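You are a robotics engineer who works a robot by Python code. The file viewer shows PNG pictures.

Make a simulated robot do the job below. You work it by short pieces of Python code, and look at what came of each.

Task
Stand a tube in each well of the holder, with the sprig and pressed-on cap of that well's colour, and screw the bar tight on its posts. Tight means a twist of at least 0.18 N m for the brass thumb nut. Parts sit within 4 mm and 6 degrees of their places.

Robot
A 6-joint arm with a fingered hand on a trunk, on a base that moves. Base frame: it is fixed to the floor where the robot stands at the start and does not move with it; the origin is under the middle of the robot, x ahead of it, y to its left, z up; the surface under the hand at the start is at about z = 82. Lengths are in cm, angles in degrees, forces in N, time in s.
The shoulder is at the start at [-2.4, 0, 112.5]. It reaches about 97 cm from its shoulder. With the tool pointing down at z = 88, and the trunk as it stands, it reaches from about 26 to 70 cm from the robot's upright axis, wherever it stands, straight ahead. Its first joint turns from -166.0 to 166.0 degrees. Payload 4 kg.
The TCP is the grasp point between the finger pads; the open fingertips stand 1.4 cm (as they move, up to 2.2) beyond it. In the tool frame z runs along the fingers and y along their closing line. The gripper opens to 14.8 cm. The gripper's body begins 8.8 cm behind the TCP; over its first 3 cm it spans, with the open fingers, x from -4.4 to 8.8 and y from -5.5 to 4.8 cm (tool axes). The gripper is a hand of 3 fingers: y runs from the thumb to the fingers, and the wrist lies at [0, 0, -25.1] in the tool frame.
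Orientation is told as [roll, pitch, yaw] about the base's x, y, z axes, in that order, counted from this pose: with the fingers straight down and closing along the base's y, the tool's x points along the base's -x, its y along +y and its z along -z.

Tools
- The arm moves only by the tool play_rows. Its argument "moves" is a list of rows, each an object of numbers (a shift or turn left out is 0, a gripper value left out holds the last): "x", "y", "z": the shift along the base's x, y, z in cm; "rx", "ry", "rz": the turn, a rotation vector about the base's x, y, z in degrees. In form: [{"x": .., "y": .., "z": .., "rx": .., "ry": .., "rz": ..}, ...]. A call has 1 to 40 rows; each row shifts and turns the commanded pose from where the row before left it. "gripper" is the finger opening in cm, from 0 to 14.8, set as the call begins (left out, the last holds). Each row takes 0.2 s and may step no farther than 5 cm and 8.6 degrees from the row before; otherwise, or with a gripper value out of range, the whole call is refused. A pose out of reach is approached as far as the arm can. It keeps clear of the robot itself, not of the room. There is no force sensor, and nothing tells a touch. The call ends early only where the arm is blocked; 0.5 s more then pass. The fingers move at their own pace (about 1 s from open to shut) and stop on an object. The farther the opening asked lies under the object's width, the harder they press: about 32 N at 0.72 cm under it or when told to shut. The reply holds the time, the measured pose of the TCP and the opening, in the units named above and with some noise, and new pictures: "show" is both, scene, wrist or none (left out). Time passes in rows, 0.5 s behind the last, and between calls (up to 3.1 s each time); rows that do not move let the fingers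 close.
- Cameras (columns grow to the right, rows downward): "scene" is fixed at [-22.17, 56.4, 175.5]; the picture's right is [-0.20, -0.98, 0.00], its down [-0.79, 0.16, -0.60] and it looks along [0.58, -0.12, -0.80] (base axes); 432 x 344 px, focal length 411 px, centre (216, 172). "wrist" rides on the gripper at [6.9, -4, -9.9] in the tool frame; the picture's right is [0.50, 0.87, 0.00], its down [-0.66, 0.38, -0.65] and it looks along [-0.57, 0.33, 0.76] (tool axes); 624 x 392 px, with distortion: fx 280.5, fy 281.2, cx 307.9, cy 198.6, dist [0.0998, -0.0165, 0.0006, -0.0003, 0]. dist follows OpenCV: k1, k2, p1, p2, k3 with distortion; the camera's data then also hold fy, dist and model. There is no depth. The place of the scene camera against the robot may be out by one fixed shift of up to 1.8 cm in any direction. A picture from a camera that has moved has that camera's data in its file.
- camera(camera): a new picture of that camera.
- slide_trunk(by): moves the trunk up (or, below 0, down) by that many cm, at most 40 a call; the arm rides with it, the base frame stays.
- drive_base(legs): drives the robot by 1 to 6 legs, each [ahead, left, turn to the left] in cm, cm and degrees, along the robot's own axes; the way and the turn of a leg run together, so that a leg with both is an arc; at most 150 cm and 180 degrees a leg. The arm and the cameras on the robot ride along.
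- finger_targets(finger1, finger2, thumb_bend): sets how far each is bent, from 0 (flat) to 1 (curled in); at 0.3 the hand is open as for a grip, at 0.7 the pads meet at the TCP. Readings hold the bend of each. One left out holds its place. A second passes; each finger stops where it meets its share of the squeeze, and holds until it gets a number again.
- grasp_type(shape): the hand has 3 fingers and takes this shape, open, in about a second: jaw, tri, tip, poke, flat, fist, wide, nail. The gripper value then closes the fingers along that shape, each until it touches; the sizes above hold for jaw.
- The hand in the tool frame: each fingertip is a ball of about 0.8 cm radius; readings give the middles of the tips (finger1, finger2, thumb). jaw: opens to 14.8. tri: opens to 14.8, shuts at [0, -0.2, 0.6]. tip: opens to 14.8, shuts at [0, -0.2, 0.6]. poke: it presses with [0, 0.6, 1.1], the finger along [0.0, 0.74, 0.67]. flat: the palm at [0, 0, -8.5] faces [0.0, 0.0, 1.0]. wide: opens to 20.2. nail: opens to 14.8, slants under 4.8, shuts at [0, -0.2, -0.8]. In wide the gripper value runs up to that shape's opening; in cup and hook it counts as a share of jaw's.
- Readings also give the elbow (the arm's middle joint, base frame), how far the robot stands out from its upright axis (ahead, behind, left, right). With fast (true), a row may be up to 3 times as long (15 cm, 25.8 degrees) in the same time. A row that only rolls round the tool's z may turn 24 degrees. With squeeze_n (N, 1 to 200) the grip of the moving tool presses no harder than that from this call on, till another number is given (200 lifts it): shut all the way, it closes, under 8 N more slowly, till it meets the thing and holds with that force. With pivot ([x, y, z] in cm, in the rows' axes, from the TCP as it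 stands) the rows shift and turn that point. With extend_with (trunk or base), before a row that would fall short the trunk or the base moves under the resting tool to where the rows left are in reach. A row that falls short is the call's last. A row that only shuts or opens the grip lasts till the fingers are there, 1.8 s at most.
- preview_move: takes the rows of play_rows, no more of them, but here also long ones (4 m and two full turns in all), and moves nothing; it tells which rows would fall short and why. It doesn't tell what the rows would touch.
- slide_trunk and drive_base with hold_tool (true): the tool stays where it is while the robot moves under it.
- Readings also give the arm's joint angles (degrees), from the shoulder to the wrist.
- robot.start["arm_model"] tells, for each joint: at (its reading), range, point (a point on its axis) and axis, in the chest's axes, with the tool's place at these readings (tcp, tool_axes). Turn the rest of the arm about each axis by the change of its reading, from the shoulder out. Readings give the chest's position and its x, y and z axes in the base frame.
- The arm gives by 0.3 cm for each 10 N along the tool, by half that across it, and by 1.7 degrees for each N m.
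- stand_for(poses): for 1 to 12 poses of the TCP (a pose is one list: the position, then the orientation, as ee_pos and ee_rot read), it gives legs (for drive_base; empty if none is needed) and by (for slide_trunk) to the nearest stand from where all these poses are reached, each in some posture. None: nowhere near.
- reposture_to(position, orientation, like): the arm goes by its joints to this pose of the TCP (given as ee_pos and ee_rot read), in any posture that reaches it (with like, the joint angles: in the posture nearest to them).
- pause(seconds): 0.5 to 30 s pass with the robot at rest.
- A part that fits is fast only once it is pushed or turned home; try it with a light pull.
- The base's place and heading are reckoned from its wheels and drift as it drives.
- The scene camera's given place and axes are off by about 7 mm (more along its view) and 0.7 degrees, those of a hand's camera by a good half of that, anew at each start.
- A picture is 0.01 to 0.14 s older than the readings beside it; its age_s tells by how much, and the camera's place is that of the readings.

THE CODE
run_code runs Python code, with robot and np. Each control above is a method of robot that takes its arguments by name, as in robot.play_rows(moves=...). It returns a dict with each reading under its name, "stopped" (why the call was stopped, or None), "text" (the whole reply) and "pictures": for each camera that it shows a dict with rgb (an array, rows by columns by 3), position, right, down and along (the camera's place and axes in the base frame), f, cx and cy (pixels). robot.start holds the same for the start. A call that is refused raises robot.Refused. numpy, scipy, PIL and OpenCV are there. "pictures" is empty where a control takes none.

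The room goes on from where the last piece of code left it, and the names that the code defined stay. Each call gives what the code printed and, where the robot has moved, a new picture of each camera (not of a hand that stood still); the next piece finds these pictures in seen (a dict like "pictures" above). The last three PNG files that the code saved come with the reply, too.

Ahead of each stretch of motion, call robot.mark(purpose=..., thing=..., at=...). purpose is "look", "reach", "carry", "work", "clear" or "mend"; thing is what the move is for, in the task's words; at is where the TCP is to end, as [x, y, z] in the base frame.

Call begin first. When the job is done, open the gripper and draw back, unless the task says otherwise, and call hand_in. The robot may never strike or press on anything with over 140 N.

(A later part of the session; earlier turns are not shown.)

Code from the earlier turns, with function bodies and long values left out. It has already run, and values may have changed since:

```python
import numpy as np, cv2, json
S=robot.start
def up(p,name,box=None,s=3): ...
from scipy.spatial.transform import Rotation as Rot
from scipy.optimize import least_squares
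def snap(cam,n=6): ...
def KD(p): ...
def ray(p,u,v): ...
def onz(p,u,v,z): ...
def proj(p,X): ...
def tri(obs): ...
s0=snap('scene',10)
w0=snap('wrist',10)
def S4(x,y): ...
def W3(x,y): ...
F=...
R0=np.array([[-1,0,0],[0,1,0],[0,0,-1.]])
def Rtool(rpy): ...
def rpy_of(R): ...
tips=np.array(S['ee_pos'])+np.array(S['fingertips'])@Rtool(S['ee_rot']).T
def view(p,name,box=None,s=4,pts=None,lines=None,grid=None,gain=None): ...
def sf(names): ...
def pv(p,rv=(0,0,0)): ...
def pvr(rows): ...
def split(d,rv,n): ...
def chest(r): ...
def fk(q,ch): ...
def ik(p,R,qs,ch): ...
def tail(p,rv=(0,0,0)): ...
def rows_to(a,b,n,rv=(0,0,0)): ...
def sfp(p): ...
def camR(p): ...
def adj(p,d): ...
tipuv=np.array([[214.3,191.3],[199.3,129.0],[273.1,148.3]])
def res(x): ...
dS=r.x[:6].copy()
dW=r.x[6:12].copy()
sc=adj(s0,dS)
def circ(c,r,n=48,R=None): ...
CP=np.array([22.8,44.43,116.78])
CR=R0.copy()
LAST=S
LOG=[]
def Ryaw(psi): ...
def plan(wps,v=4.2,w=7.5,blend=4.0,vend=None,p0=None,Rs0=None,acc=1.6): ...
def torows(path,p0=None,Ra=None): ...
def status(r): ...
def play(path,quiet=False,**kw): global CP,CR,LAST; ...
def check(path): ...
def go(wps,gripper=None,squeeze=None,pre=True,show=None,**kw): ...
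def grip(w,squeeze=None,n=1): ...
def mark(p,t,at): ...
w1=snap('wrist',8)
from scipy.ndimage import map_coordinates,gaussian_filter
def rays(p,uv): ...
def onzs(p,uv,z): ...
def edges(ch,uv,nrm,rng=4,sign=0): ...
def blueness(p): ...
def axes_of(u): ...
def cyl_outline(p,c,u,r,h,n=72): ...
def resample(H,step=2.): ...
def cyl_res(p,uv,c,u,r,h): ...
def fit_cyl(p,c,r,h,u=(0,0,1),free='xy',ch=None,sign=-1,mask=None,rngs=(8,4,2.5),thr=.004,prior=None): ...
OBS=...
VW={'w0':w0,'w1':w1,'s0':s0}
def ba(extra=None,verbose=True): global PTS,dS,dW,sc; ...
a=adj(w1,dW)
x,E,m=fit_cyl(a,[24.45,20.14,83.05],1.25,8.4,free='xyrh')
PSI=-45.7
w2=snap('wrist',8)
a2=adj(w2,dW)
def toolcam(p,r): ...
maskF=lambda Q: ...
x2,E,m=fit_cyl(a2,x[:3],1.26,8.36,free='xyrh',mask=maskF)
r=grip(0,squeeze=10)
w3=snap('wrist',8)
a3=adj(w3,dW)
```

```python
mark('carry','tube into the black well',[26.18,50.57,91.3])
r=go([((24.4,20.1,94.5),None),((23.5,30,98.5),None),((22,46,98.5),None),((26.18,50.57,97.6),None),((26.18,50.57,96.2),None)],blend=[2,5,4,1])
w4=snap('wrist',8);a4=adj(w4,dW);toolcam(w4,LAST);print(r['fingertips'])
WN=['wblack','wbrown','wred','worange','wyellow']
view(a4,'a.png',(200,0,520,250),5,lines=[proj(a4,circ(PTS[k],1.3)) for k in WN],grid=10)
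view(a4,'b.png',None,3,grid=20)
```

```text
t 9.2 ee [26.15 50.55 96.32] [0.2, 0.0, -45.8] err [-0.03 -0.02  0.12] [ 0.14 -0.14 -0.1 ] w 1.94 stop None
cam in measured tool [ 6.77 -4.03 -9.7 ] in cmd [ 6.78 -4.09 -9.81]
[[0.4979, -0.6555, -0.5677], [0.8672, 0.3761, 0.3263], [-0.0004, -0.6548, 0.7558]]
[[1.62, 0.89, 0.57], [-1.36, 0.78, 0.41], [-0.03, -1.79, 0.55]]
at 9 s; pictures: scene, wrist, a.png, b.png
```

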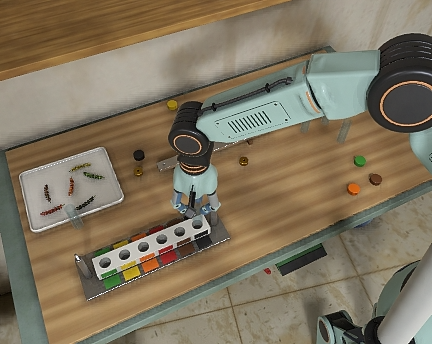

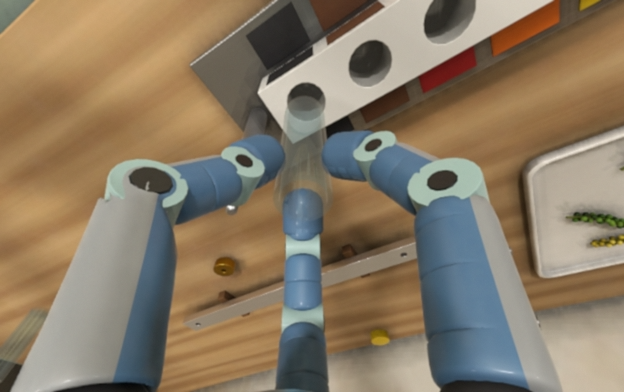

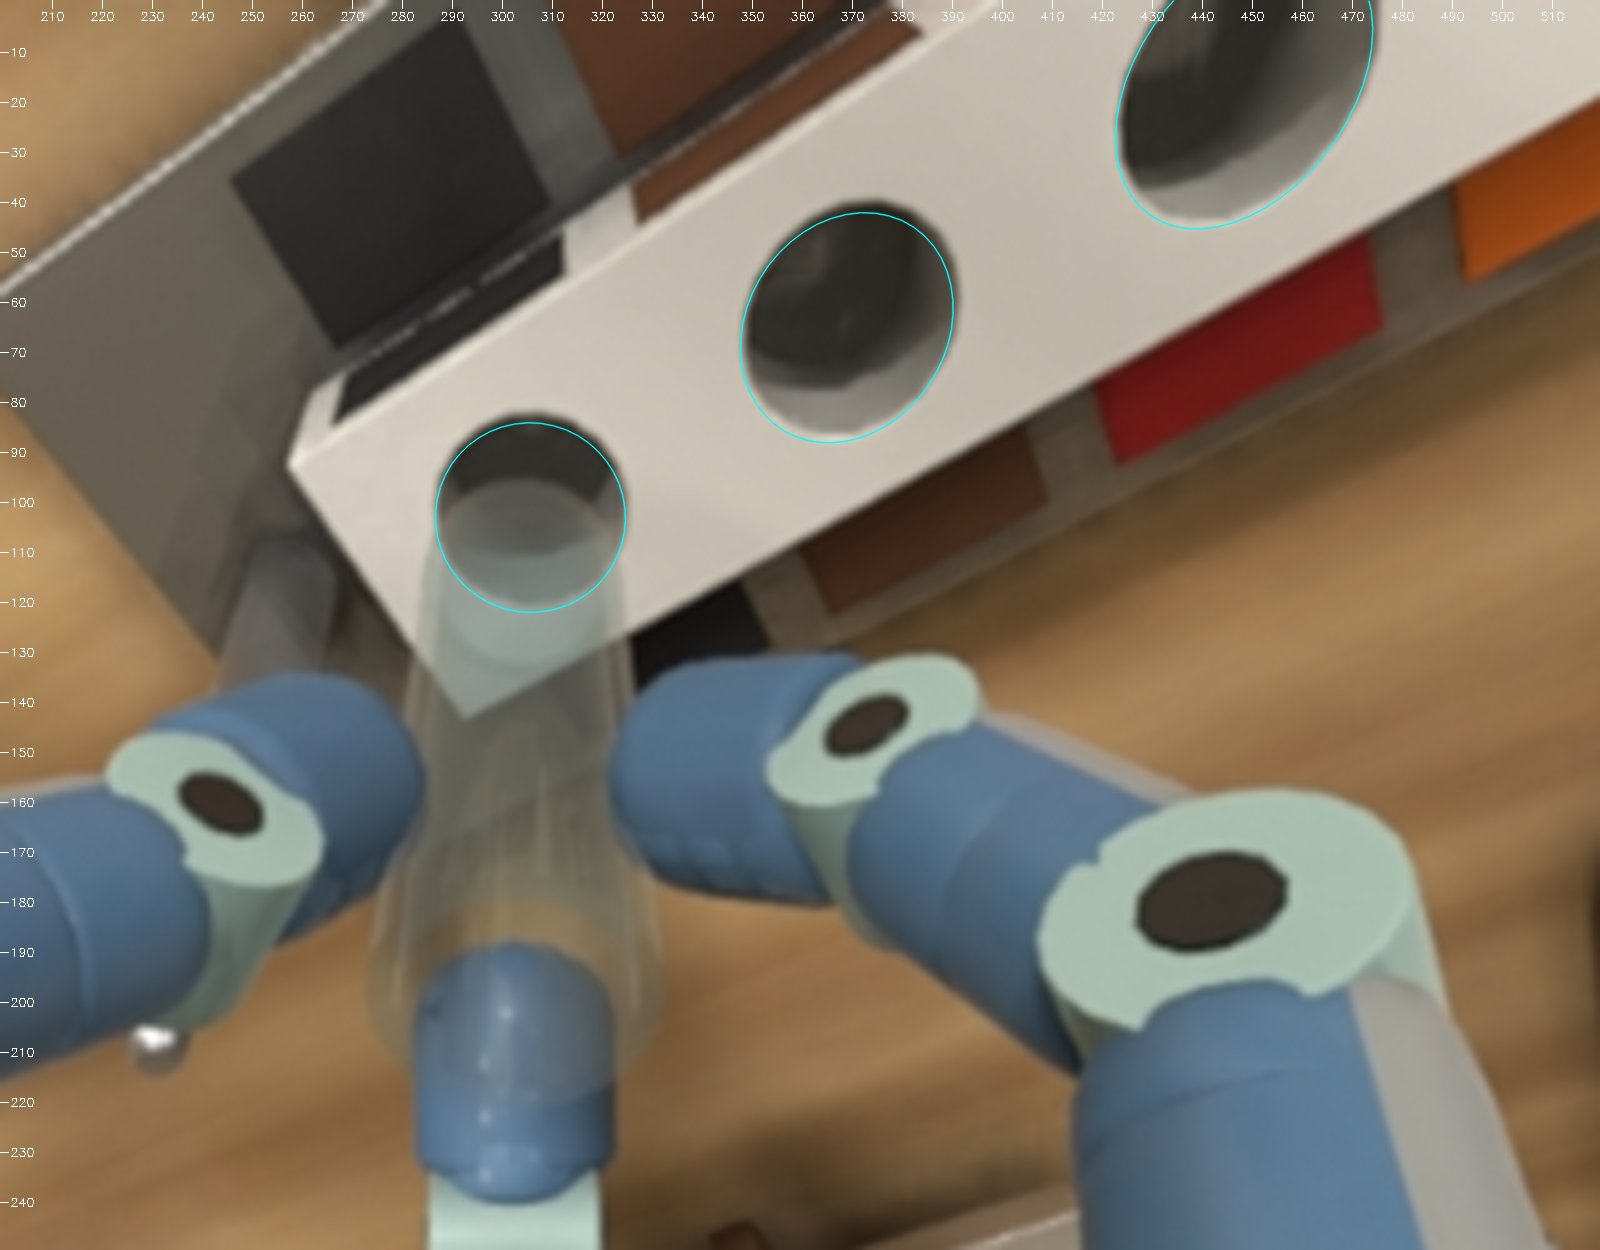

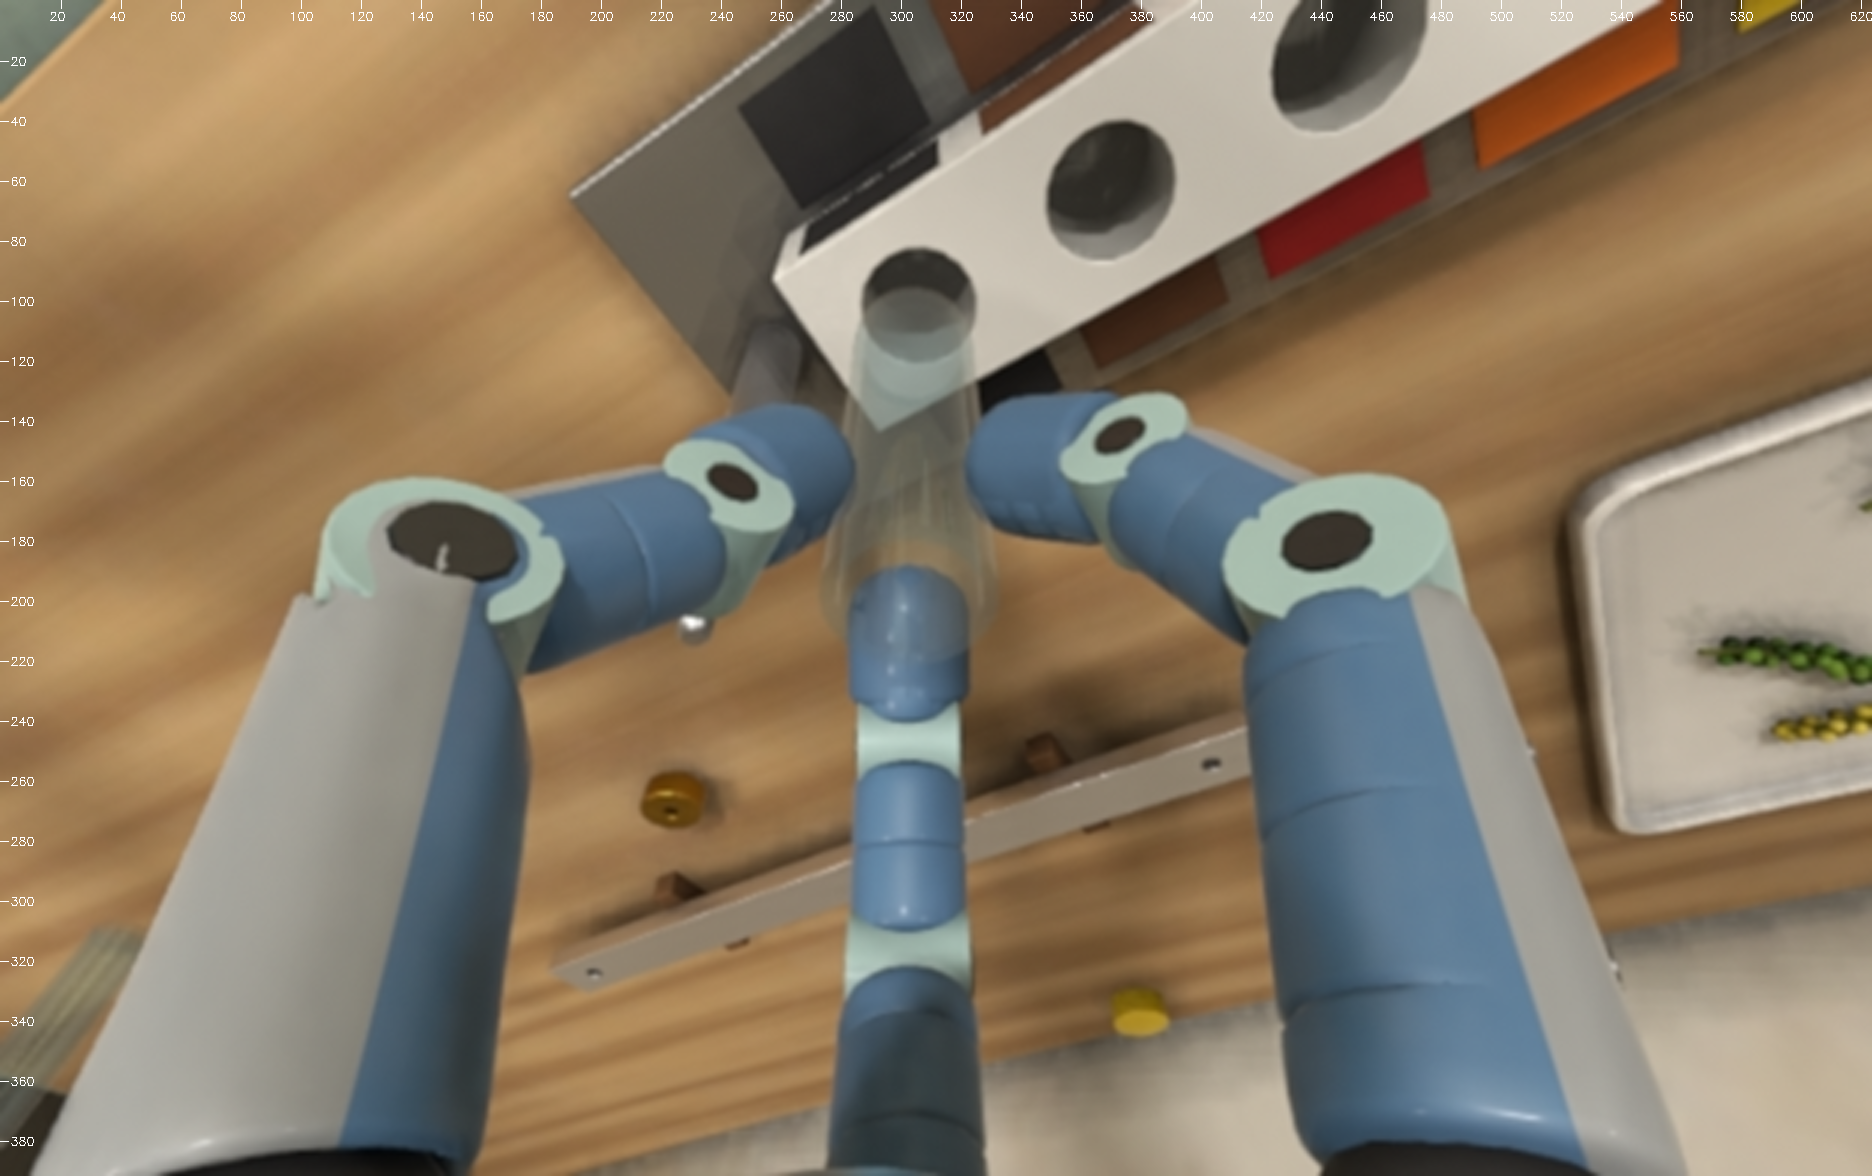

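```python
MT=np.array([6.81,-3.93,-9.88]);MR=np.array([[0.4985,-0.6553,-0.5676],[0.8669,0.3765,0.3268],[0,-0.655,0.7556]]);U,_,Vt=np.linalg.svd(MR);MR=U@Vt
def meanR(Rs,w=None): return Rot.from_matrix(np.array(Rs)).mean(w).as_matrix()
def attach(p,r,cp,cr):
    C=camR(p);U,_,Vt=np.linalg.svd(C);C=U@Vt;Rc=C@MR.T
    p['src']={'cmd':(np.array(cp),np.array(cr)),'ee':(np.array(r['ee_pos']),Rtool(r['ee_rot'])),'cam':(np.array(p['position'])-Rc@MT,Rc)}
    p['read']={k:v for k,v in r.items() if k!='pictures'}
    return p
attach(w0,S,[22.8,44.43,116.78],R0);attach(w1,LOG[0],[24.9,19.6,95.5],Ryaw(-20))
c2=[x[0],x[1]-.04,90.45];attach(w2,LOG[1],c2,Ryaw(PSI));attach(w3,LOG[2],c2,Ryaw(PSI));attach(w4,LOG[3],CP,CR)
WT={'cmd':1.,'ee':1.,'cam':1.}
def tpose(p):
    ks=list(WT);w=np.array([WT[k] for k in ks]);w/=w.sum()
    return sum(a*p['src'][k][0] for a,k in zip(w,ks)),meanR([p['src'][k][1] for k in ks],w)
def wcam(p,d=None,e=None,pose=None):
    d=dW if d is None else d
    if pose is None:
        if 'tp' not in p:p['tp']=tpose(p)
        P,R=p['tp']
    else:P,R=pose
    if e is not None: P=P+e[:3];R=Rot.from_rotvec(np.radians(e[3:])).as_matrix()@R
    q=dict(p);C=R@MR;q['position']=P+R@MT+C@d[:3];C=C@Rot.from_rotvec(np.radians(d[3:6])).as_matrix()
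    q['right'],q['down'],q['along']=C.T;q['tP'],q['tR']=P,R
    return q
def look(n=6):
    return attach(snap('wrist',n),LAST,CP.copy(),CR.copy())
a0=wcam(w0);a4=wcam(w4)
# rough holder frame
th=np.arctan2(*(PTS['wyellow']-PTS['wblack'])[[1,0]]);print(np.degrees(th),np.linalg.norm(PTS['wyellow']-PTS['wblack'])/4)
ht=np.array([np.cos(th),np.sin(th),0]);hn=np.array([ht[1],-ht[0],0]);hc=PTS['wred']+ht*2.295
def hl(X):return np.array([(X-hc)@ht,(X-hc)@hn,X[2]])
for nme,uv,z in[('blk',(257.5,92.3),87.1),('blk',(292.5,143.3),87.1),('patch',(245.3,35.5),83.8),('patch',(266,69.7),83.8),('patch',(309.5,40.3),83.8),('back',(366,122.7),83.8),('back',(409,99.7),83.8),('back',(422.7,92.7),83.8),('back',(476.3,64.7),83.8),('plate',(189.7,65),83.8)]:
    print(nme,hl(onz(a4,*uv,z)))
print('post',tri([(a4,231,209),(a0,300.2,99.3),(sc,213.5,199.2)]))
view(a0,'a.png',(270,10,500,160),7,grid=10)
view(a4,'b.png',(170,220,440,360),6,grid=10)
view(w2,'c.png',(380,290,624,392),6,grid=10)
```

```text
104.1971629297594 4.586479914542931
blk [-13.81  -2.15  87.1 ]
blk [-13.84   2.23  87.1 ]
patch [-13.32  -4.79  83.8 ]
patch [-13.38  -2.36  83.8 ]
patch [-9.65 -2.36 83.8 ]
back [-8.55  5.29 83.8 ]
back [-4.92  5.24 83.8 ]
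back [-3.87  5.25 83.8 ]
back [-0.14  5.27 83.8 ]
plate [-18.    -5.31  83.8 ]
post (array([27.2 , 46.31, 95.34]), [array([-1. , -1.3]), array([0. , 0.6]), array([-0. , -0.1])])
at 9 s; pictures: a.png, b.png, c.png
```

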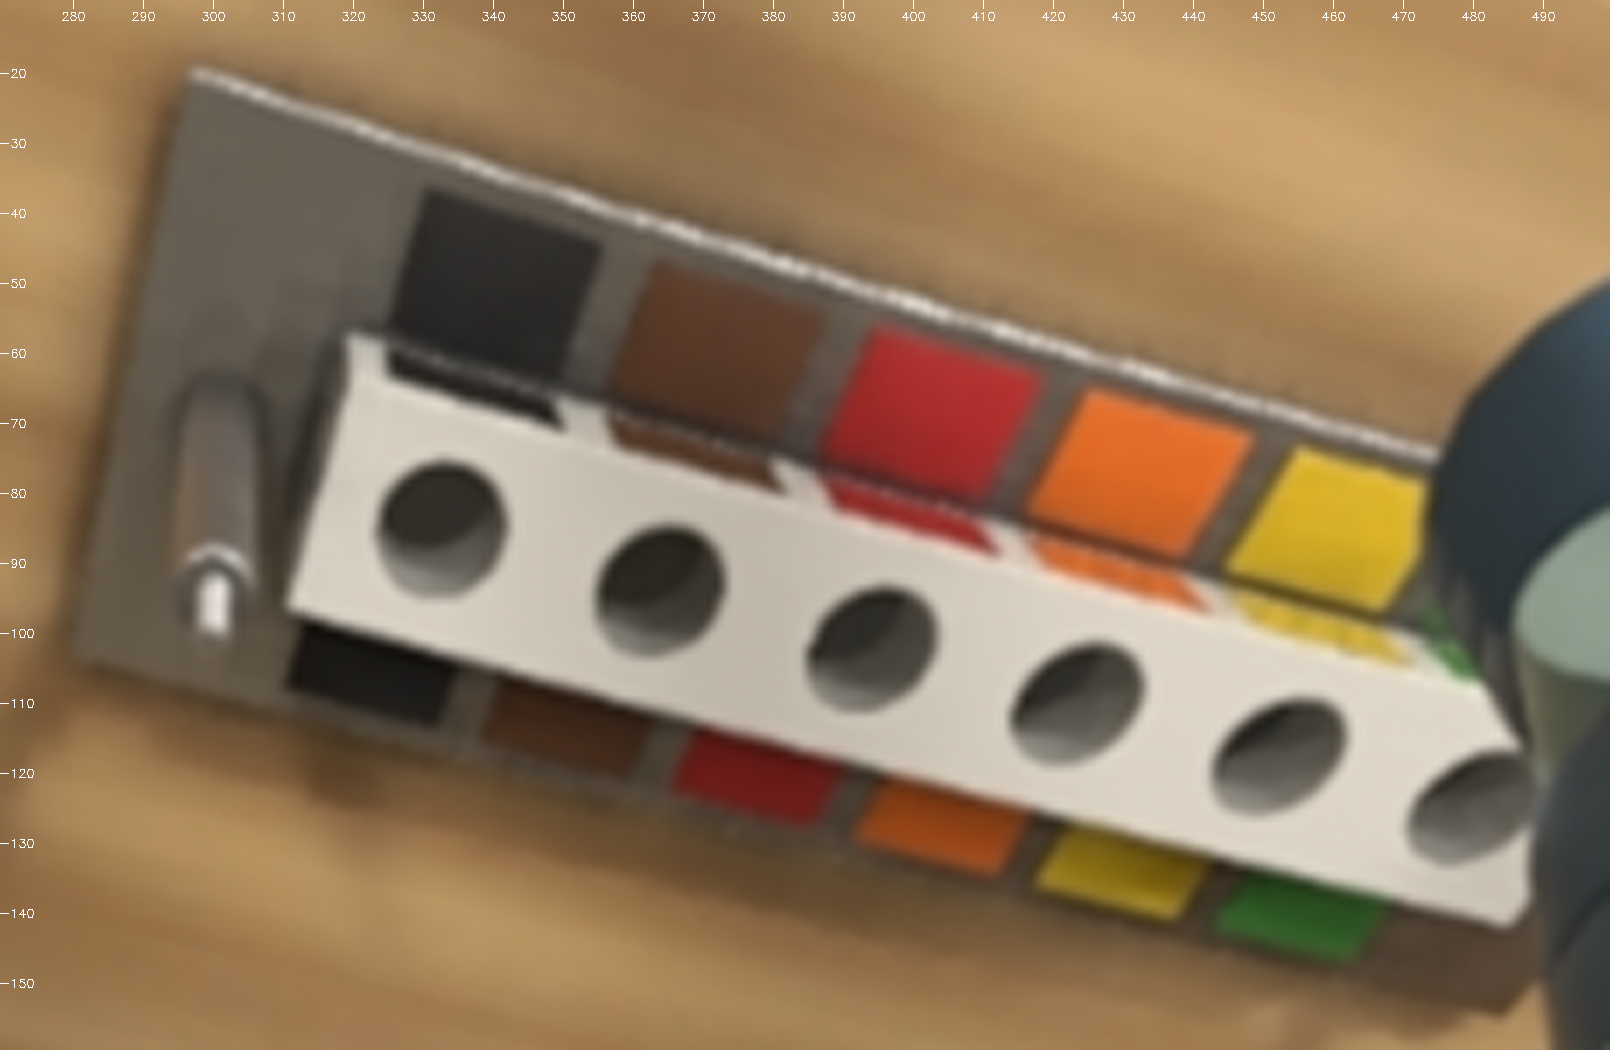

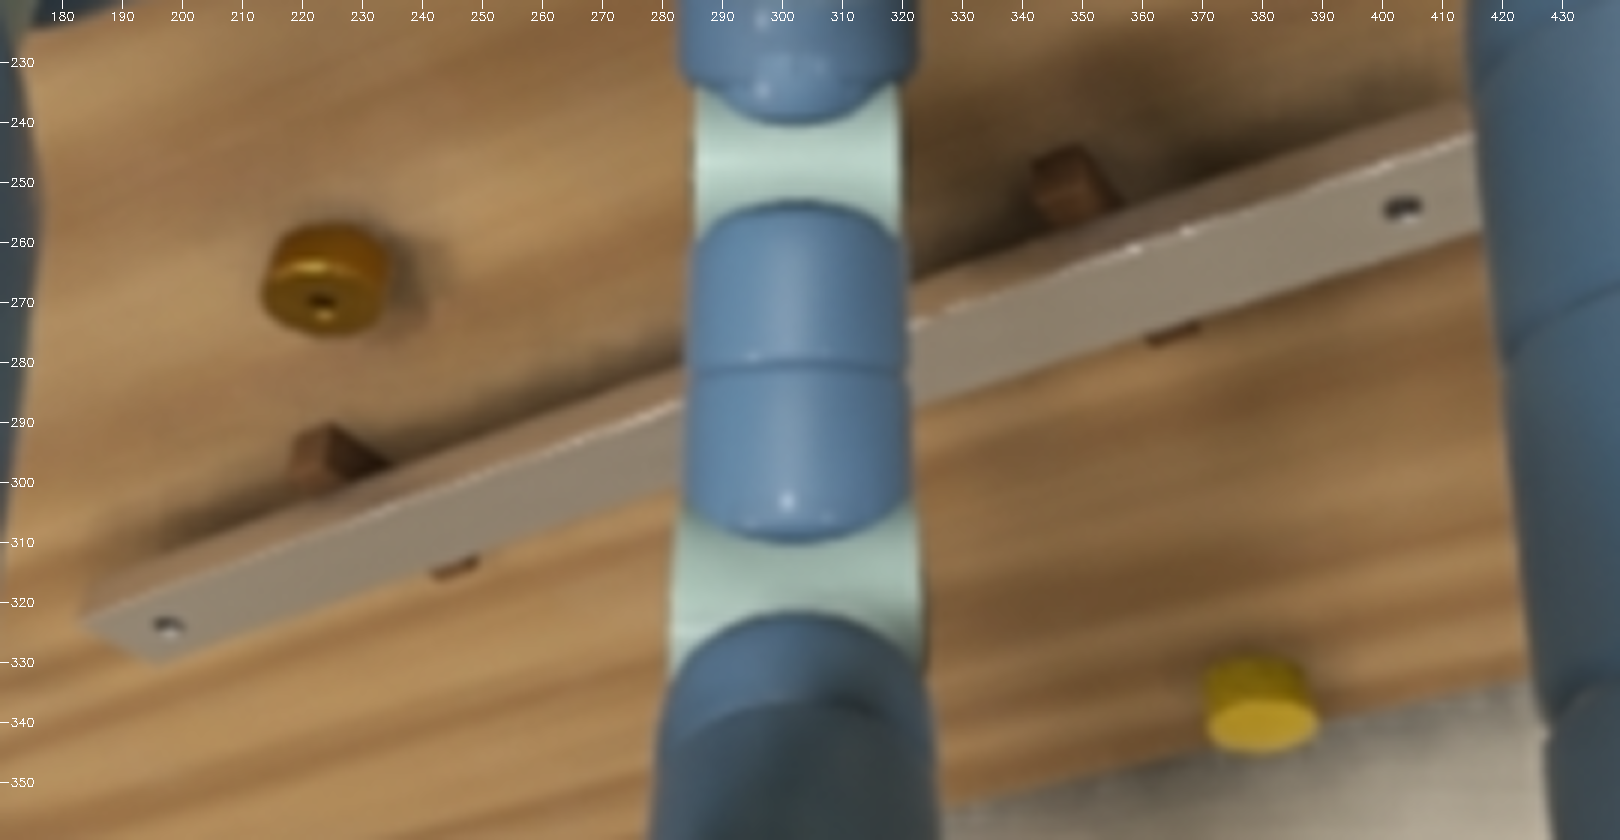

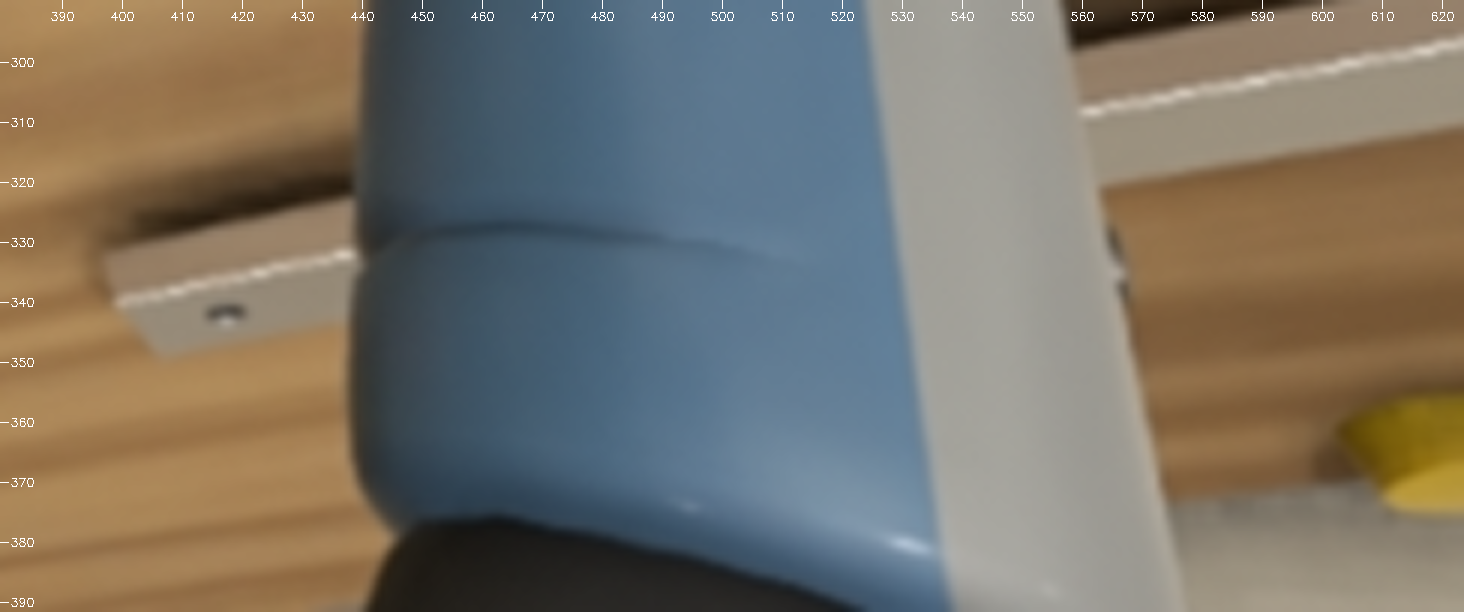

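```python
HN=['cx','cy','th','zb','s','rw','L','W','zp','pa','pn']
H=np.array([hc[0],hc[1],np.degrees(th),87.15,4.6,1.31,13.82,2.2,84.3,1.8,4.95])
def hworld(H,loc):
    loc=np.atleast_2d(loc);a=np.radians(H[2]);t=np.array([np.cos(a),np.sin(a)]);n=np.array([t[1],-t[0]])
    return np.c_[H[:2]+loc[:,:1]*t+loc[:,1:2]*n,loc[:,2]]
def hloc(H,X):
    X=np.atleast_2d(X);a=np.radians(H[2]);t=np.array([np.cos(a),np.sin(a)]);n=np.array([t[1],-t[0]])
    return np.c_[(X[:,:2]-H[:2])@t,(X[:,:2]-H[:2])@n,X[:,2]]
# each model point = A @ H (linear in H) in holder-local axes; outward normal given
MA=[];MN=[];MK=[]
def addp(t,n,z,nrm,kind):
    A=np.zeros((3,11))
    for row,d in enumerate((t,n,z)):
        for k,v in d.items():A[row,HN.index(k)]+=v
    MA.append(A);MN.append(nrm);MK.append(kind)
for i in range(6):
    for an in np.linspace(0,2*np.pi,36,endpoint=False):
        addp({'s':i-2.5,'rw':np.cos(an)},{'rw':np.sin(an)},{'zb':1},(np.cos(an),np.sin(an),0),10+i)
    for sg in(-1,1):
        for u in np.linspace(-.8,.8,9): addp({'s':i-2.5,'pa':u},{'pn':sg},{'zp':1},(0,sg,0),20+i)
        for e in(-1,1):
            for u in np.linspace(.6,.94,6): addp({'s':i-2.5,'pa':e},{'pn':sg*u},{'zp':1},(e,0,0),20+i)
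for sg in(-1,1):
    for u in np.linspace(-.97,.97,70): addp({'L':u},{'W':sg},{'zb':1},(0,sg,0),1)
    for u in np.linspace(-.85,.85,12): addp({'L':sg},{'W':u},{'zb':1},(sg,0,0),1)
MA=np.array(MA);MN=np.array(MN,float);MK=np.array(MK)
def samp(im,uv): return np.stack([map_coordinates(im[...,k],[uv[:,1],uv[:,0]],order=1,mode='nearest') for k in range(3)],1)
def lin_im(p): return p['rgb'].astype(float)
def holder_edges(p,H,rng=3,skipwells=(),mask=None):
    loc=MA@H;X=hworld(H,loc);dep=(X-p['position'])@p['along'];lat=np.hypot((X-p['position'])@p['right'],(X-p['position'])@p['down'])
    uv=proj(p,X);T=np.c_[-MN[:,1],MN[:,0],MN[:,2]]
    tv=proj(p,hworld(H,loc+.02*T))-uv;nv=proj(p,hworld(H,loc+.02*MN))-uv
    N=np.c_[tv[:,1],-tv[:,0]];N/=np.linalg.norm(N,axis=1)[:,None];N*=np.sign((N*nv).sum(1))[:,None]
    Hh,Ww=p['rgb'].shape[:2];ok=(dep>2)&(lat<1.5*dep)&(uv[:,0]>4)&(uv[:,0]<Ww-5)&(uv[:,1]>4)&(uv[:,1]<Hh-5)
    for i in skipwells: ok&=MK!=10+i
    # patches hidden by the block
    cl=hloc(H,p['position'])[0];f=(H[3]-H[8]+.25)/(cl[2]-H[8]);hit=loc+(cl-loc)*f
    ok&=~((MK>=20)&(np.abs(hit[:,0])<H[6]+.3)&(hit[:,1]*np.sign(loc[:,1])<H[7]+.3))
    if mask is not None: ok&=mask(uv)
    idx=np.where(ok)[0]
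    if len(idx)==0:return idx,np.zeros((0,2)),np.zeros((0,2))
    im=lin_im(p);E,st=edges(im,uv[idx],N[idx],rng);d=2.5 if Ww>500 else 1.3
    ci=samp(im,E-d*N[idx]);co=samp(im,E+d*N[idx]);k=MK[idx]
    sat=lambda c:(c.max(1)-c.min(1))/(c.max(1)+1);blue=lambda c:(c[:,2]>c[:,0]+4)|((c[:,1]>c[:,0]+6)&(sat(c)<.35))
    white=lambda c:(c.mean(1)>120)&(sat(c)<.25)&~blue(c)
    g=np.where(k==1,white(ci)&(co.mean(1)<.8*ci.mean(1))&~blue(co),np.where(k<20,white(co)&(ci.mean(1)<.88*co.mean(1))&(sat(ci)<.3)&(ci[:,2]<ci[:,0]+5),
        (sat(co)<.33)&~blue(co)&(co.mean(1)<135)&np.where(k==20,ci.mean(1)<.7*co.mean(1),(sat(ci)>.42)&(ci[:,2]<ci[:,1]+12)&(ci[:,2]<ci.max(1)*.7))))
    g&=st>3
    return idx[g],E[g],N[idx][g]
def hres(p,H,ed):
    idx,E,N=ed
    if len(idx)==0:return np.zeros(0)
    return ((proj(p,hworld(H,MA[idx]@H))-E)*N).sum(1)
notube=lambda uv:~((np.abs(uv[:,0]-303)<32)&(uv[:,1]>90))
VW={'w0':w0,'w1':w1,'w2':w2,'w4':w4,'s0':s0}
OBS['w4']={'nut2':(223.2,270.4),'barhole':(403.3,254.5),'barhole2':(197.8,324.4),'ycap':(379.9,340.7)}
OBS['w2']={'barhole2':(417.1,342.4),'ocap':(174,226.3),'gcap':(173.5,292.8)}
OBS['w0']['barhole2']=W3(325,471);OBS['s0']['gcap']=(359.6,160.3);OBS['s0']['barhole2']=(265.1,126.5)
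for o in OBS.values():
    for k in WN+['posttop','platecorner']:o.pop(k,None)
# tube outlines
aa=wcam(w1);xt,E1,m=fit_cyl(aa,x2[:3],1.26,8.36,free='xyrh');aa=wcam(w2);xt,E2,m=fit_cyl(aa,x2[:3],1.26,8.36,free='xyrh',mask=maskF)
EV={k:np.zeros(6) for k in VW if k[0]=='w'};TU=np.array([24.43,20.15,83.05,1.26,8.36])
HM={'w0':None,'w4':notube,'s0':None}
def camof(v,dW_,dS_,e): return adj(VW[v],dS_) if v[0]=='s' else wcam(VW[v],dW_,e)
def ba2(iters=(4,2,1.5)):
    global dS,dW,PTS,sc,H,TU,EV,HE
    nm=sorted({k for o in OBS.values() for k in o if sum(k in q for q in OBS.values())>1});ws=list(EV)
    for rng in iters:
        X0=np.array([tri([(camof(v,dW,dS,EV.get(v)),*o[k]) for v,o in OBS.items() if k in o])[0] for k in nm])
        HE={v:holder_edges(camof(v,dW,dS,EV.get(v)),H,rng,mask=HM[v]) for v in HM}
        def unpack(x): return x[:6],x[6:12],x[12:23],x[23:28],dict(zip(ws,x[28:28+6*len(ws)].reshape(-1,6))),dict(zip(nm,x[28+6*len(ws):].reshape(-1,3)))
        def res(x):
            ds,dw,Hh,tu,ev,X=unpack(x);C={v:camof(v,dw,ds,ev.get(v)) for v in VW};r=[]
            for v,o in OBS.items():
                ks=[k for k in o if k in X];r.append((proj(C[v],[X[k] for k in ks])-np.array([o[k] for k in ks])).ravel()/.4)
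            for v in HE:r.append(hres(C[v],Hh,HE[v])/.6)
            for v,E in(('w1',E1),('w2',E2)):r.append(cyl_res(C[v],E,tu[:3],[0,0,1],tu[3],tu[4])/.7)
            r+=[(proj(C['s0'],tips)-tipuv).ravel()/2,ds[:3]/1.2,ds[3:]/.5,(dw[:3]-[.3,0,0])/[.1,.25,.25],dw[3:]/.3]
            r+=[e/[.04,.04,.04,.08,.08,.08] for e in ev.values()]
            for grp in(['nut1','nut2'],['ycap','kcap','rcap','ocap','bcap','gcap'],['barhole','barhole2']):
                z=np.array([X[k][2] for k in grp]);r.append((z-z.mean())/.02)
            return np.concatenate(r)
        s=least_squares(res,np.r_[dS,dW,H,TU,np.concatenate([EV[v] for v in ws]),X0.ravel()],loss='soft_l1',x_scale=.1)
        dS,dW,H,TU,EV,PTS=unpack(s.x.copy());sc=adj(s0,dS)
    sd=np.sqrt(np.diag(np.linalg.inv(s.jac.T@s.jac)))
    print(s.cost,'dS',dS,'dW',dW,'+-',sd[6:12]);print(dict(zip(HN,np.round(H,3))),sd[12:23]);print('tube',TU,sd[23:28])
    for v in ws:
        P,R=VW[v]['tp'];P=P+EV[v][:3];R=Rot.from_rotvec(np.radians(EV[v][3:])).as_matrix()@R
        print(v,EV[v],*[(k,np.round(np.r_[q[0]-P,np.degrees(Rot.from_matrix(q[1]@R.T).as_rotvec())],2).tolist()) for k,q in VW[v]['src'].items()])
    for k in nm:print(k,PTS[k])
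    for v in HE:print(v,len(HE[v][0]),np.std(hres(camof(v,dW,dS,EV.get(v)),H,HE[v])))
ba2()
view(w4,'a.png',(180,0,624,170),4,pts=HE['w4'][1]);view(w0,'b.png',(270,10,500,160),6,pts=HE['w0'][1])
```

```text
96.07969506097507 dS [-0.41  0.48  0.22 -0.42  0.33 -0.42] dW [0.4  0.04 0.14 0.13 0.02 0.35] +- [0.09 0.16 0.2  0.14 0.12 0.13]
{'cx': np.float64(23.351), 'cy': np.float64(61.989), 'th': np.float64(104.162), 'zb': np.float64(86.954), 's': np.float64(4.608), 'rw': np.float64(1.298), 'L': np.float64(14.038), 'W': np.float64(2.264), 'zp': np.float64(84.233), 'pa': np.float64(1.814), 'pn': np.float64(5.278)} [0.11 0.11 0.17 0.25 0.01 0.01 0.04 0.01 0.25 0.01 0.02]
tube [24.3  20.27 83.17  1.25  8.24] [0.1  0.09 0.31 0.01 0.1 ]
w0 [-0.01 -0.01  0.03  0.03 -0.08 -0.02] ('cmd', [-0.02, 0.02, -0.06, -0.04, 0.09, -0.02]) ('ee', [0.01, 0.05, -0.07, 0.06, -0.01, -0.02]) ('cam', [0.05, -0.04, 0.04, -0.1, 0.17, 0.1])
w1 [-0.01  0.03  0.01 -0.03  0.05  0.07] ('cmd', [0.0, -0.07, -0.08, 0.07, -0.21, -0.27]) ('ee', [0.0, 0.01, 0.05, 0.04, 0.01, 0.03]) ('cam', [0.03, -0.02, 0.01, -0.03, 0.07, 0.04])
w2 [ 0.03 -0.01 -0.    0.   -0.02 -0.02] ('cmd', [-0.05, -0.05, -0.03, -0.06, 0.08, 0.14]) ('ee', [-0.05, -0.04, -0.01, 0.08, -0.06, -0.16]) ('cam', [0.03, 0.1, 0.05, -0.03, 0.04, 0.08])
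w4 [-0.   -0.01 -0.04  0.03  0.04 -0.04] ('cmd', [0.04, 0.06, 0.03, -0.09, 0.0, 0.09]) ('ee', [0.01, 0.04, 0.15, 0.05, -0.14, -0.01]) ('cam', [-0.05, -0.07, -0.05, -0.07, 0.01, 0.05])
barhole [47.35 56.39 85.21]
barhole2 [55.27 25.34 85.21]
bcap [31.92  0.63 84.31]
gcap [38.6   2.39 84.31]
kcap [53.   62.75 84.31]
nut1 [46.95 63.53 84.55]
nut2 [44.99 34.38 84.54]
ocap [30.13  7.8  84.31]
rcap [70.43  4.75 84.31]
ycap [71.22 50.86 84.31]
w0 429 0.2119975215809027
w4 139 0.3437258533895866
s0 449 0.24779555576624332
at 9 s; pictures: a.png, b.png
```

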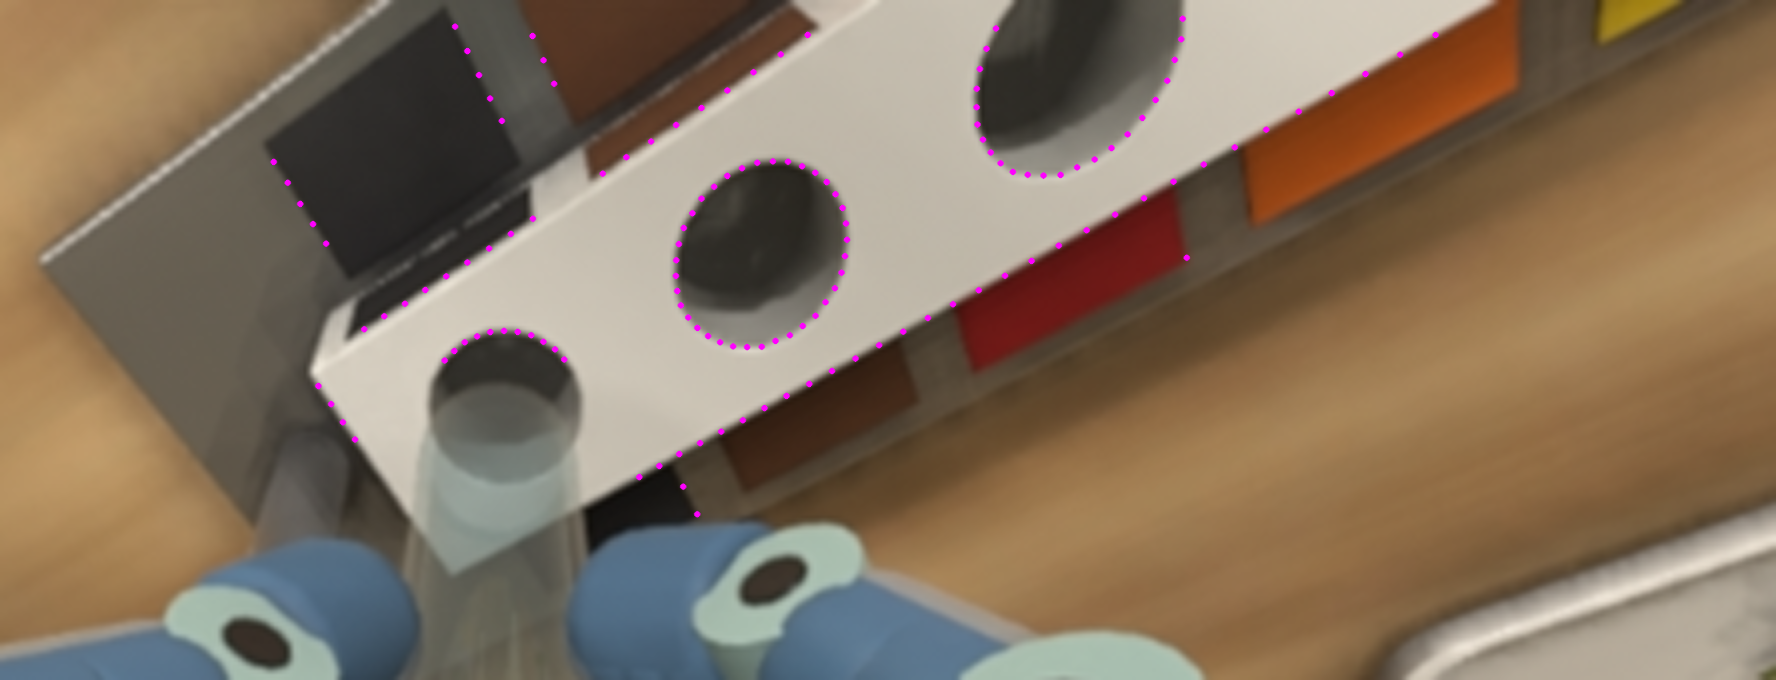

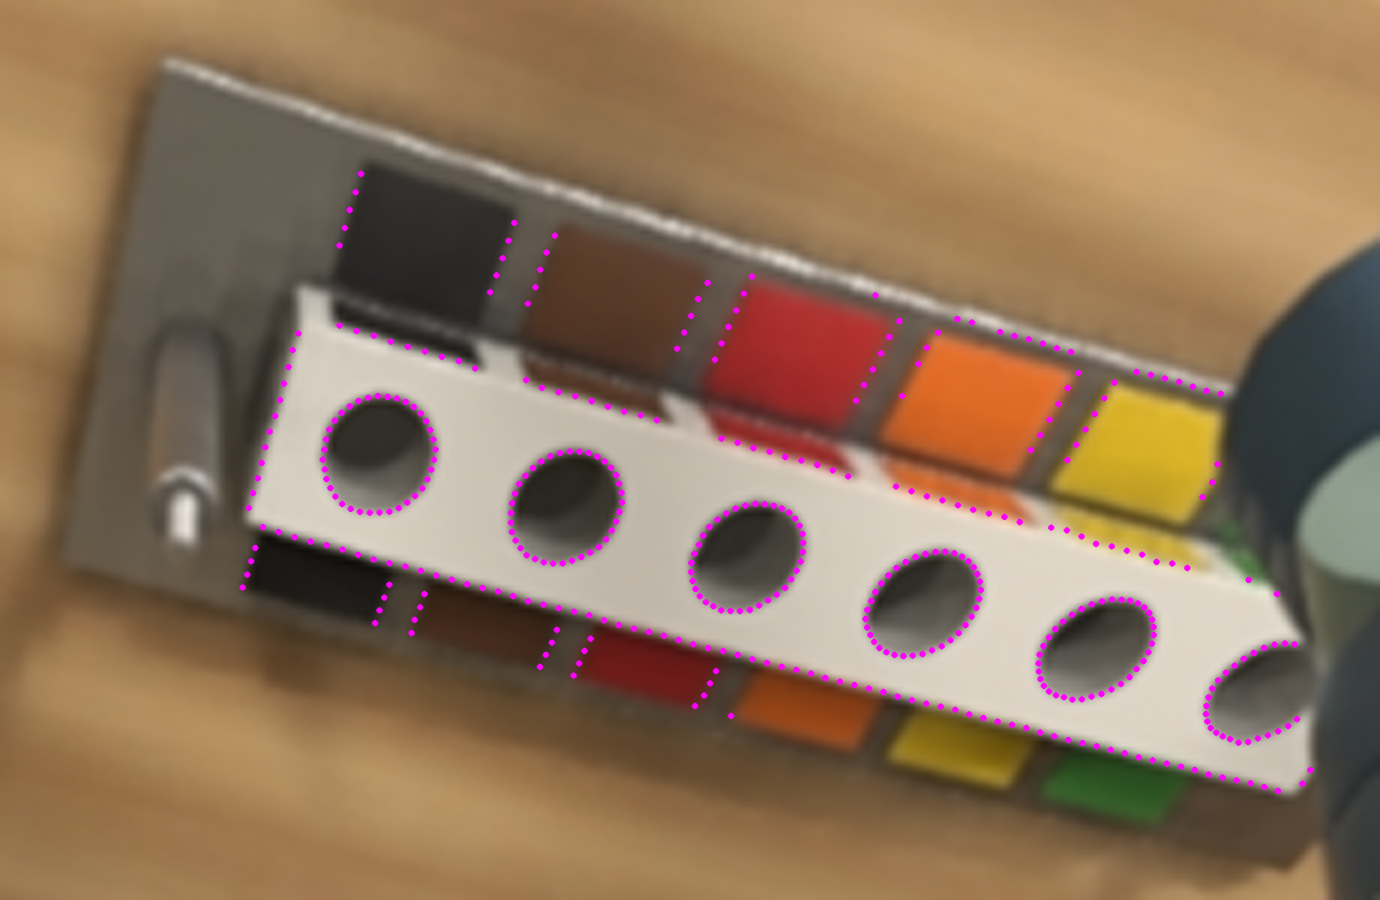

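```python
H[10]=4.87;ba2((2,1.5))
def fit_cap(p,c,r=1.45,h=1.3,free='xyrh',ztop=None,mask=None,rngs=(4,2)):
    """c = top centre; cylinder hangs down from the top"""
    ch=p['rgb'].astype(float)
    x=np.r_[c,r,h].astype(float);idx=['xyzrh'.index(k) for k in free]
    for rng in rngs:
        Q,N=resample(cyl_outline(p,x[:3]-[0,0,x[4]],[0,0,1],x[3],x[4]),1.2)
        E,st=edges(ch,Q,N,rng);ok=st>3
        co=samp(ch,E+3*N);ci=samp(ch,E-2*N);ok&=~((co[:,2]>co[:,0]-3))&~(ci[:,2]>ci[:,0]+8)
        if mask is not None:ok&=mask(Q)
        E=E[ok]
        def f(y):
            z=x.copy();z[idx]=y;return cyl_res(p,E,z[:3]-[0,0,z[4]],[0,0,1],z[3],z[4])
        s=least_squares(f,x[idx],loss='cauchy',f_scale=.4,x_scale=.1);x[idx]=s.x
    return x,E,np.median(np.abs(s.fun))
for v,k in(('w1','ocap'),('w1','bcap'),('w2','ocap'),('w2','gcap'),('w4','ycap'),('w1','rcap')):
    a=camof(v,dW,dS,EV[v]);xx,E,m=fit_cap(a,PTS[k]);print(v,k,xx,'bottom',xx[2]-xx[4],m,len(E))
for v,k in(('w1','nut2'),('w4','nut2')):
    a=camof(v,dW,dS,EV[v]);xx,E,m=fit_cap(a,PTS[k],1.2,1.4);print(v,k,xx,'bottom',xx[2]-xx[4],m,len(E))
```

```text
115.5945488000426 dS [-0.65  0.44  0.39 -0.46  0.49 -0.48] dW [ 0.36  0.08  0.17  0.26 -0.    0.34] +- [0.08 0.16 0.2  0.13 0.12 0.13]
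{'cx': np.float64(23.34), 'cy': np.float64(61.921), 'th': np.float64(104.201), 'zb': np.float64(86.929), 's': np.float64(4.606), 'rw': np.float64(1.298), 'L': np.float64(14.031), 'W': np.float64(2.265), 'zp': np.float64(84.202), 'pa': np.float64(1.815), 'pn': np.float64(4.904)} [0.1  0.1  0.16 0.25 0.01 0.01 0.05 0.01 0.26 0.01 0.02]
tube [24.33 20.22 83.1   1.25  8.29] [0.09 0.08 0.31 0.01 0.1 ]
w0 [-0.01 -0.01  0.04  0.03 -0.05 -0.02] ('cmd', [-0.03, 0.02, -0.06, -0.04, 0.06, -0.02]) ('ee', [0.0, 0.05, -0.07, 0.06, -0.04, -0.02]) ('cam', [0.05, -0.05, 0.03, -0.1, 0.14, 0.1])
w1 [-0.02  0.02  0.01 -0.02  0.04  0.08] ('cmd', [0.01, -0.07, -0.08, 0.06, -0.21, -0.29]) ('ee', [0.01, 0.01, 0.05, 0.03, 0.01, 0.01]) ('cam', [0.03, -0.02, 0.01, -0.04, 0.07, 0.03])
w2 [ 0.03 -0.   -0.01  0.02 -0.03 -0.02] ('cmd', [-0.06, -0.05, -0.03, -0.08, 0.09, 0.14]) ('ee', [-0.05, -0.04, -0.01, 0.06, -0.05, -0.16]) ('cam', [0.02, 0.1, 0.06, -0.05, 0.04, 0.08])
w4 [-0.   -0.02 -0.04  0.    0.06 -0.04] ('cmd', [0.05, 0.07, 0.02, -0.05, -0.02, 0.09]) ('ee', [0.02, 0.05, 0.14, 0.09, -0.16, -0.01]) ('cam', [-0.05, -0.06, -0.05, -0.04, -0.01, 0.05])
barhole [47.33 56.32 85.15]
barhole2 [55.25 25.28 85.14]
bcap [32.    0.5  84.21]
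gcap [38.67  2.27 84.21]
kcap [52.98 62.67 84.21]
nut1 [46.92 63.44 84.49]
nut2 [44.98 34.31 84.48]
ocap [30.19  7.7  84.21]
rcap [70.48  4.68 84.21]
ycap [71.17 50.78 84.21]
w0 457 0.2183849152295305
w4 149 0.359952248946466
s0 441 0.3092714637071862
w1 ocap [30.26  7.71 84.21  1.52  1.25] bottom 82.95622978117405 0.06474044543369248 106
w1 bcap [32.1   0.48 84.21  1.53  1.21] bottom 82.9995130457199 0.038888753015836365 124
w2 ocap [30.22  7.71 84.21  1.52  1.26] bottom 82.9507416468917 0.0746096352286068 82
w2 gcap [38.82  2.15 84.21  1.48  1.28] bottom 82.93160480806944 0.06337992231079526 84
w4 ycap [71.25 50.82 84.21  1.49  1.25] bottom 82.95806079646276 0.11189245018461379 47
w1 rcap [70.68  4.67 84.21  1.42  1.32] bottom 82.88720766352989 0.05093009553104463 51
w1 nut2 [44.86 34.23 84.48  1.21  1.08] bottom 83.40671074837826 0.16508776682743734 53
w4 nut2 [44.94 34.31 84.48  1.21  1.15] bottom 83.333477194675 0.19019525692507425 53
at 9 s; pictures: none, as the robot has not moved
```

```python
ZT=82.96;TR=1.26;TH=8.4
def maskG(Q):
    u,v=Q[:,0],Q[:,1]
    return ~((v>128)&(v<181))&~((v>183)&(np.abs(u-302.5)<24))
def held_tube(p,zb,x0=None,name='a.png',rgb=False):
    """pose of the held tube in a frame where the tool stands upright at the origin"""
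    a=wcam(p,pose=(np.zeros(3),R0))
    c=[0,0,-zb] if x0 is None else x0[:3]
    u=(0,0,1) if x0 is None else (x0[3],x0[4],1)
    kw=dict(ch=p['rgb'].astype(float),sign=0,thr=1.5) if rgb else {}
    x,E,m=fit_cyl(a,c,TR,TH,u=u,free='xyab',mask=maskG,rngs=(6,3,2) if x0 is None else (2.5,2),**kw)
    uu=np.array([x[3],x[4],1]);uu/=np.linalg.norm(uu)
    if name:view(a,name,(250,70,360,235),7,pts=E,lines=[proj(a,circ(x[:3]+uu*z,TR,R=axes_of(uu))) for z in(0,TH)],gain=1)
    g=x[:3]+uu*(zb-.6)
    print('foot',x[:3],'tilt',np.degrees(x[3:5]),'at tips',g[:2],'res',round(m,2),len(E))
    return x,R0.T@x[:3],R0.T@uu
xa,fa,ua=held_tube(w3,90.47-ZT)
xb,fb,ub=held_tube(w4,90.47-ZT,xa,'b.png',rgb=True)
a=camof('w4',dW,dS,EV['w4'])
def well(i,Hh=None):
    Hh=H if Hh is None else Hh
    return hworld(Hh,np.array([(i-2.5)*Hh[4],0,Hh[3]]))[0]
print('well',well(0),'foot',a['tP']+a['tR']@fa,a['tP']+a['tR']@fb,'axis',a['tR']@ua,a['tR']@ub)
```

```text
foot [ 0.09 -0.   -7.51] tilt [-1.39  1.4 ] at tips [-0.07  0.17] res 0.14 103
foot [ 0.03  0.17 -7.51] tilt [-0.67 -0.39] at tips [-0.05  0.12] res 0.11 96
well [26.17 50.76 86.93] foot [26.2  50.44 88.67] [26.28 50.6  88.67] axis [0.   0.03 1.  ] [-0.01  0.    1.  ]
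at 9 s; pictures: a.png, b.png
```

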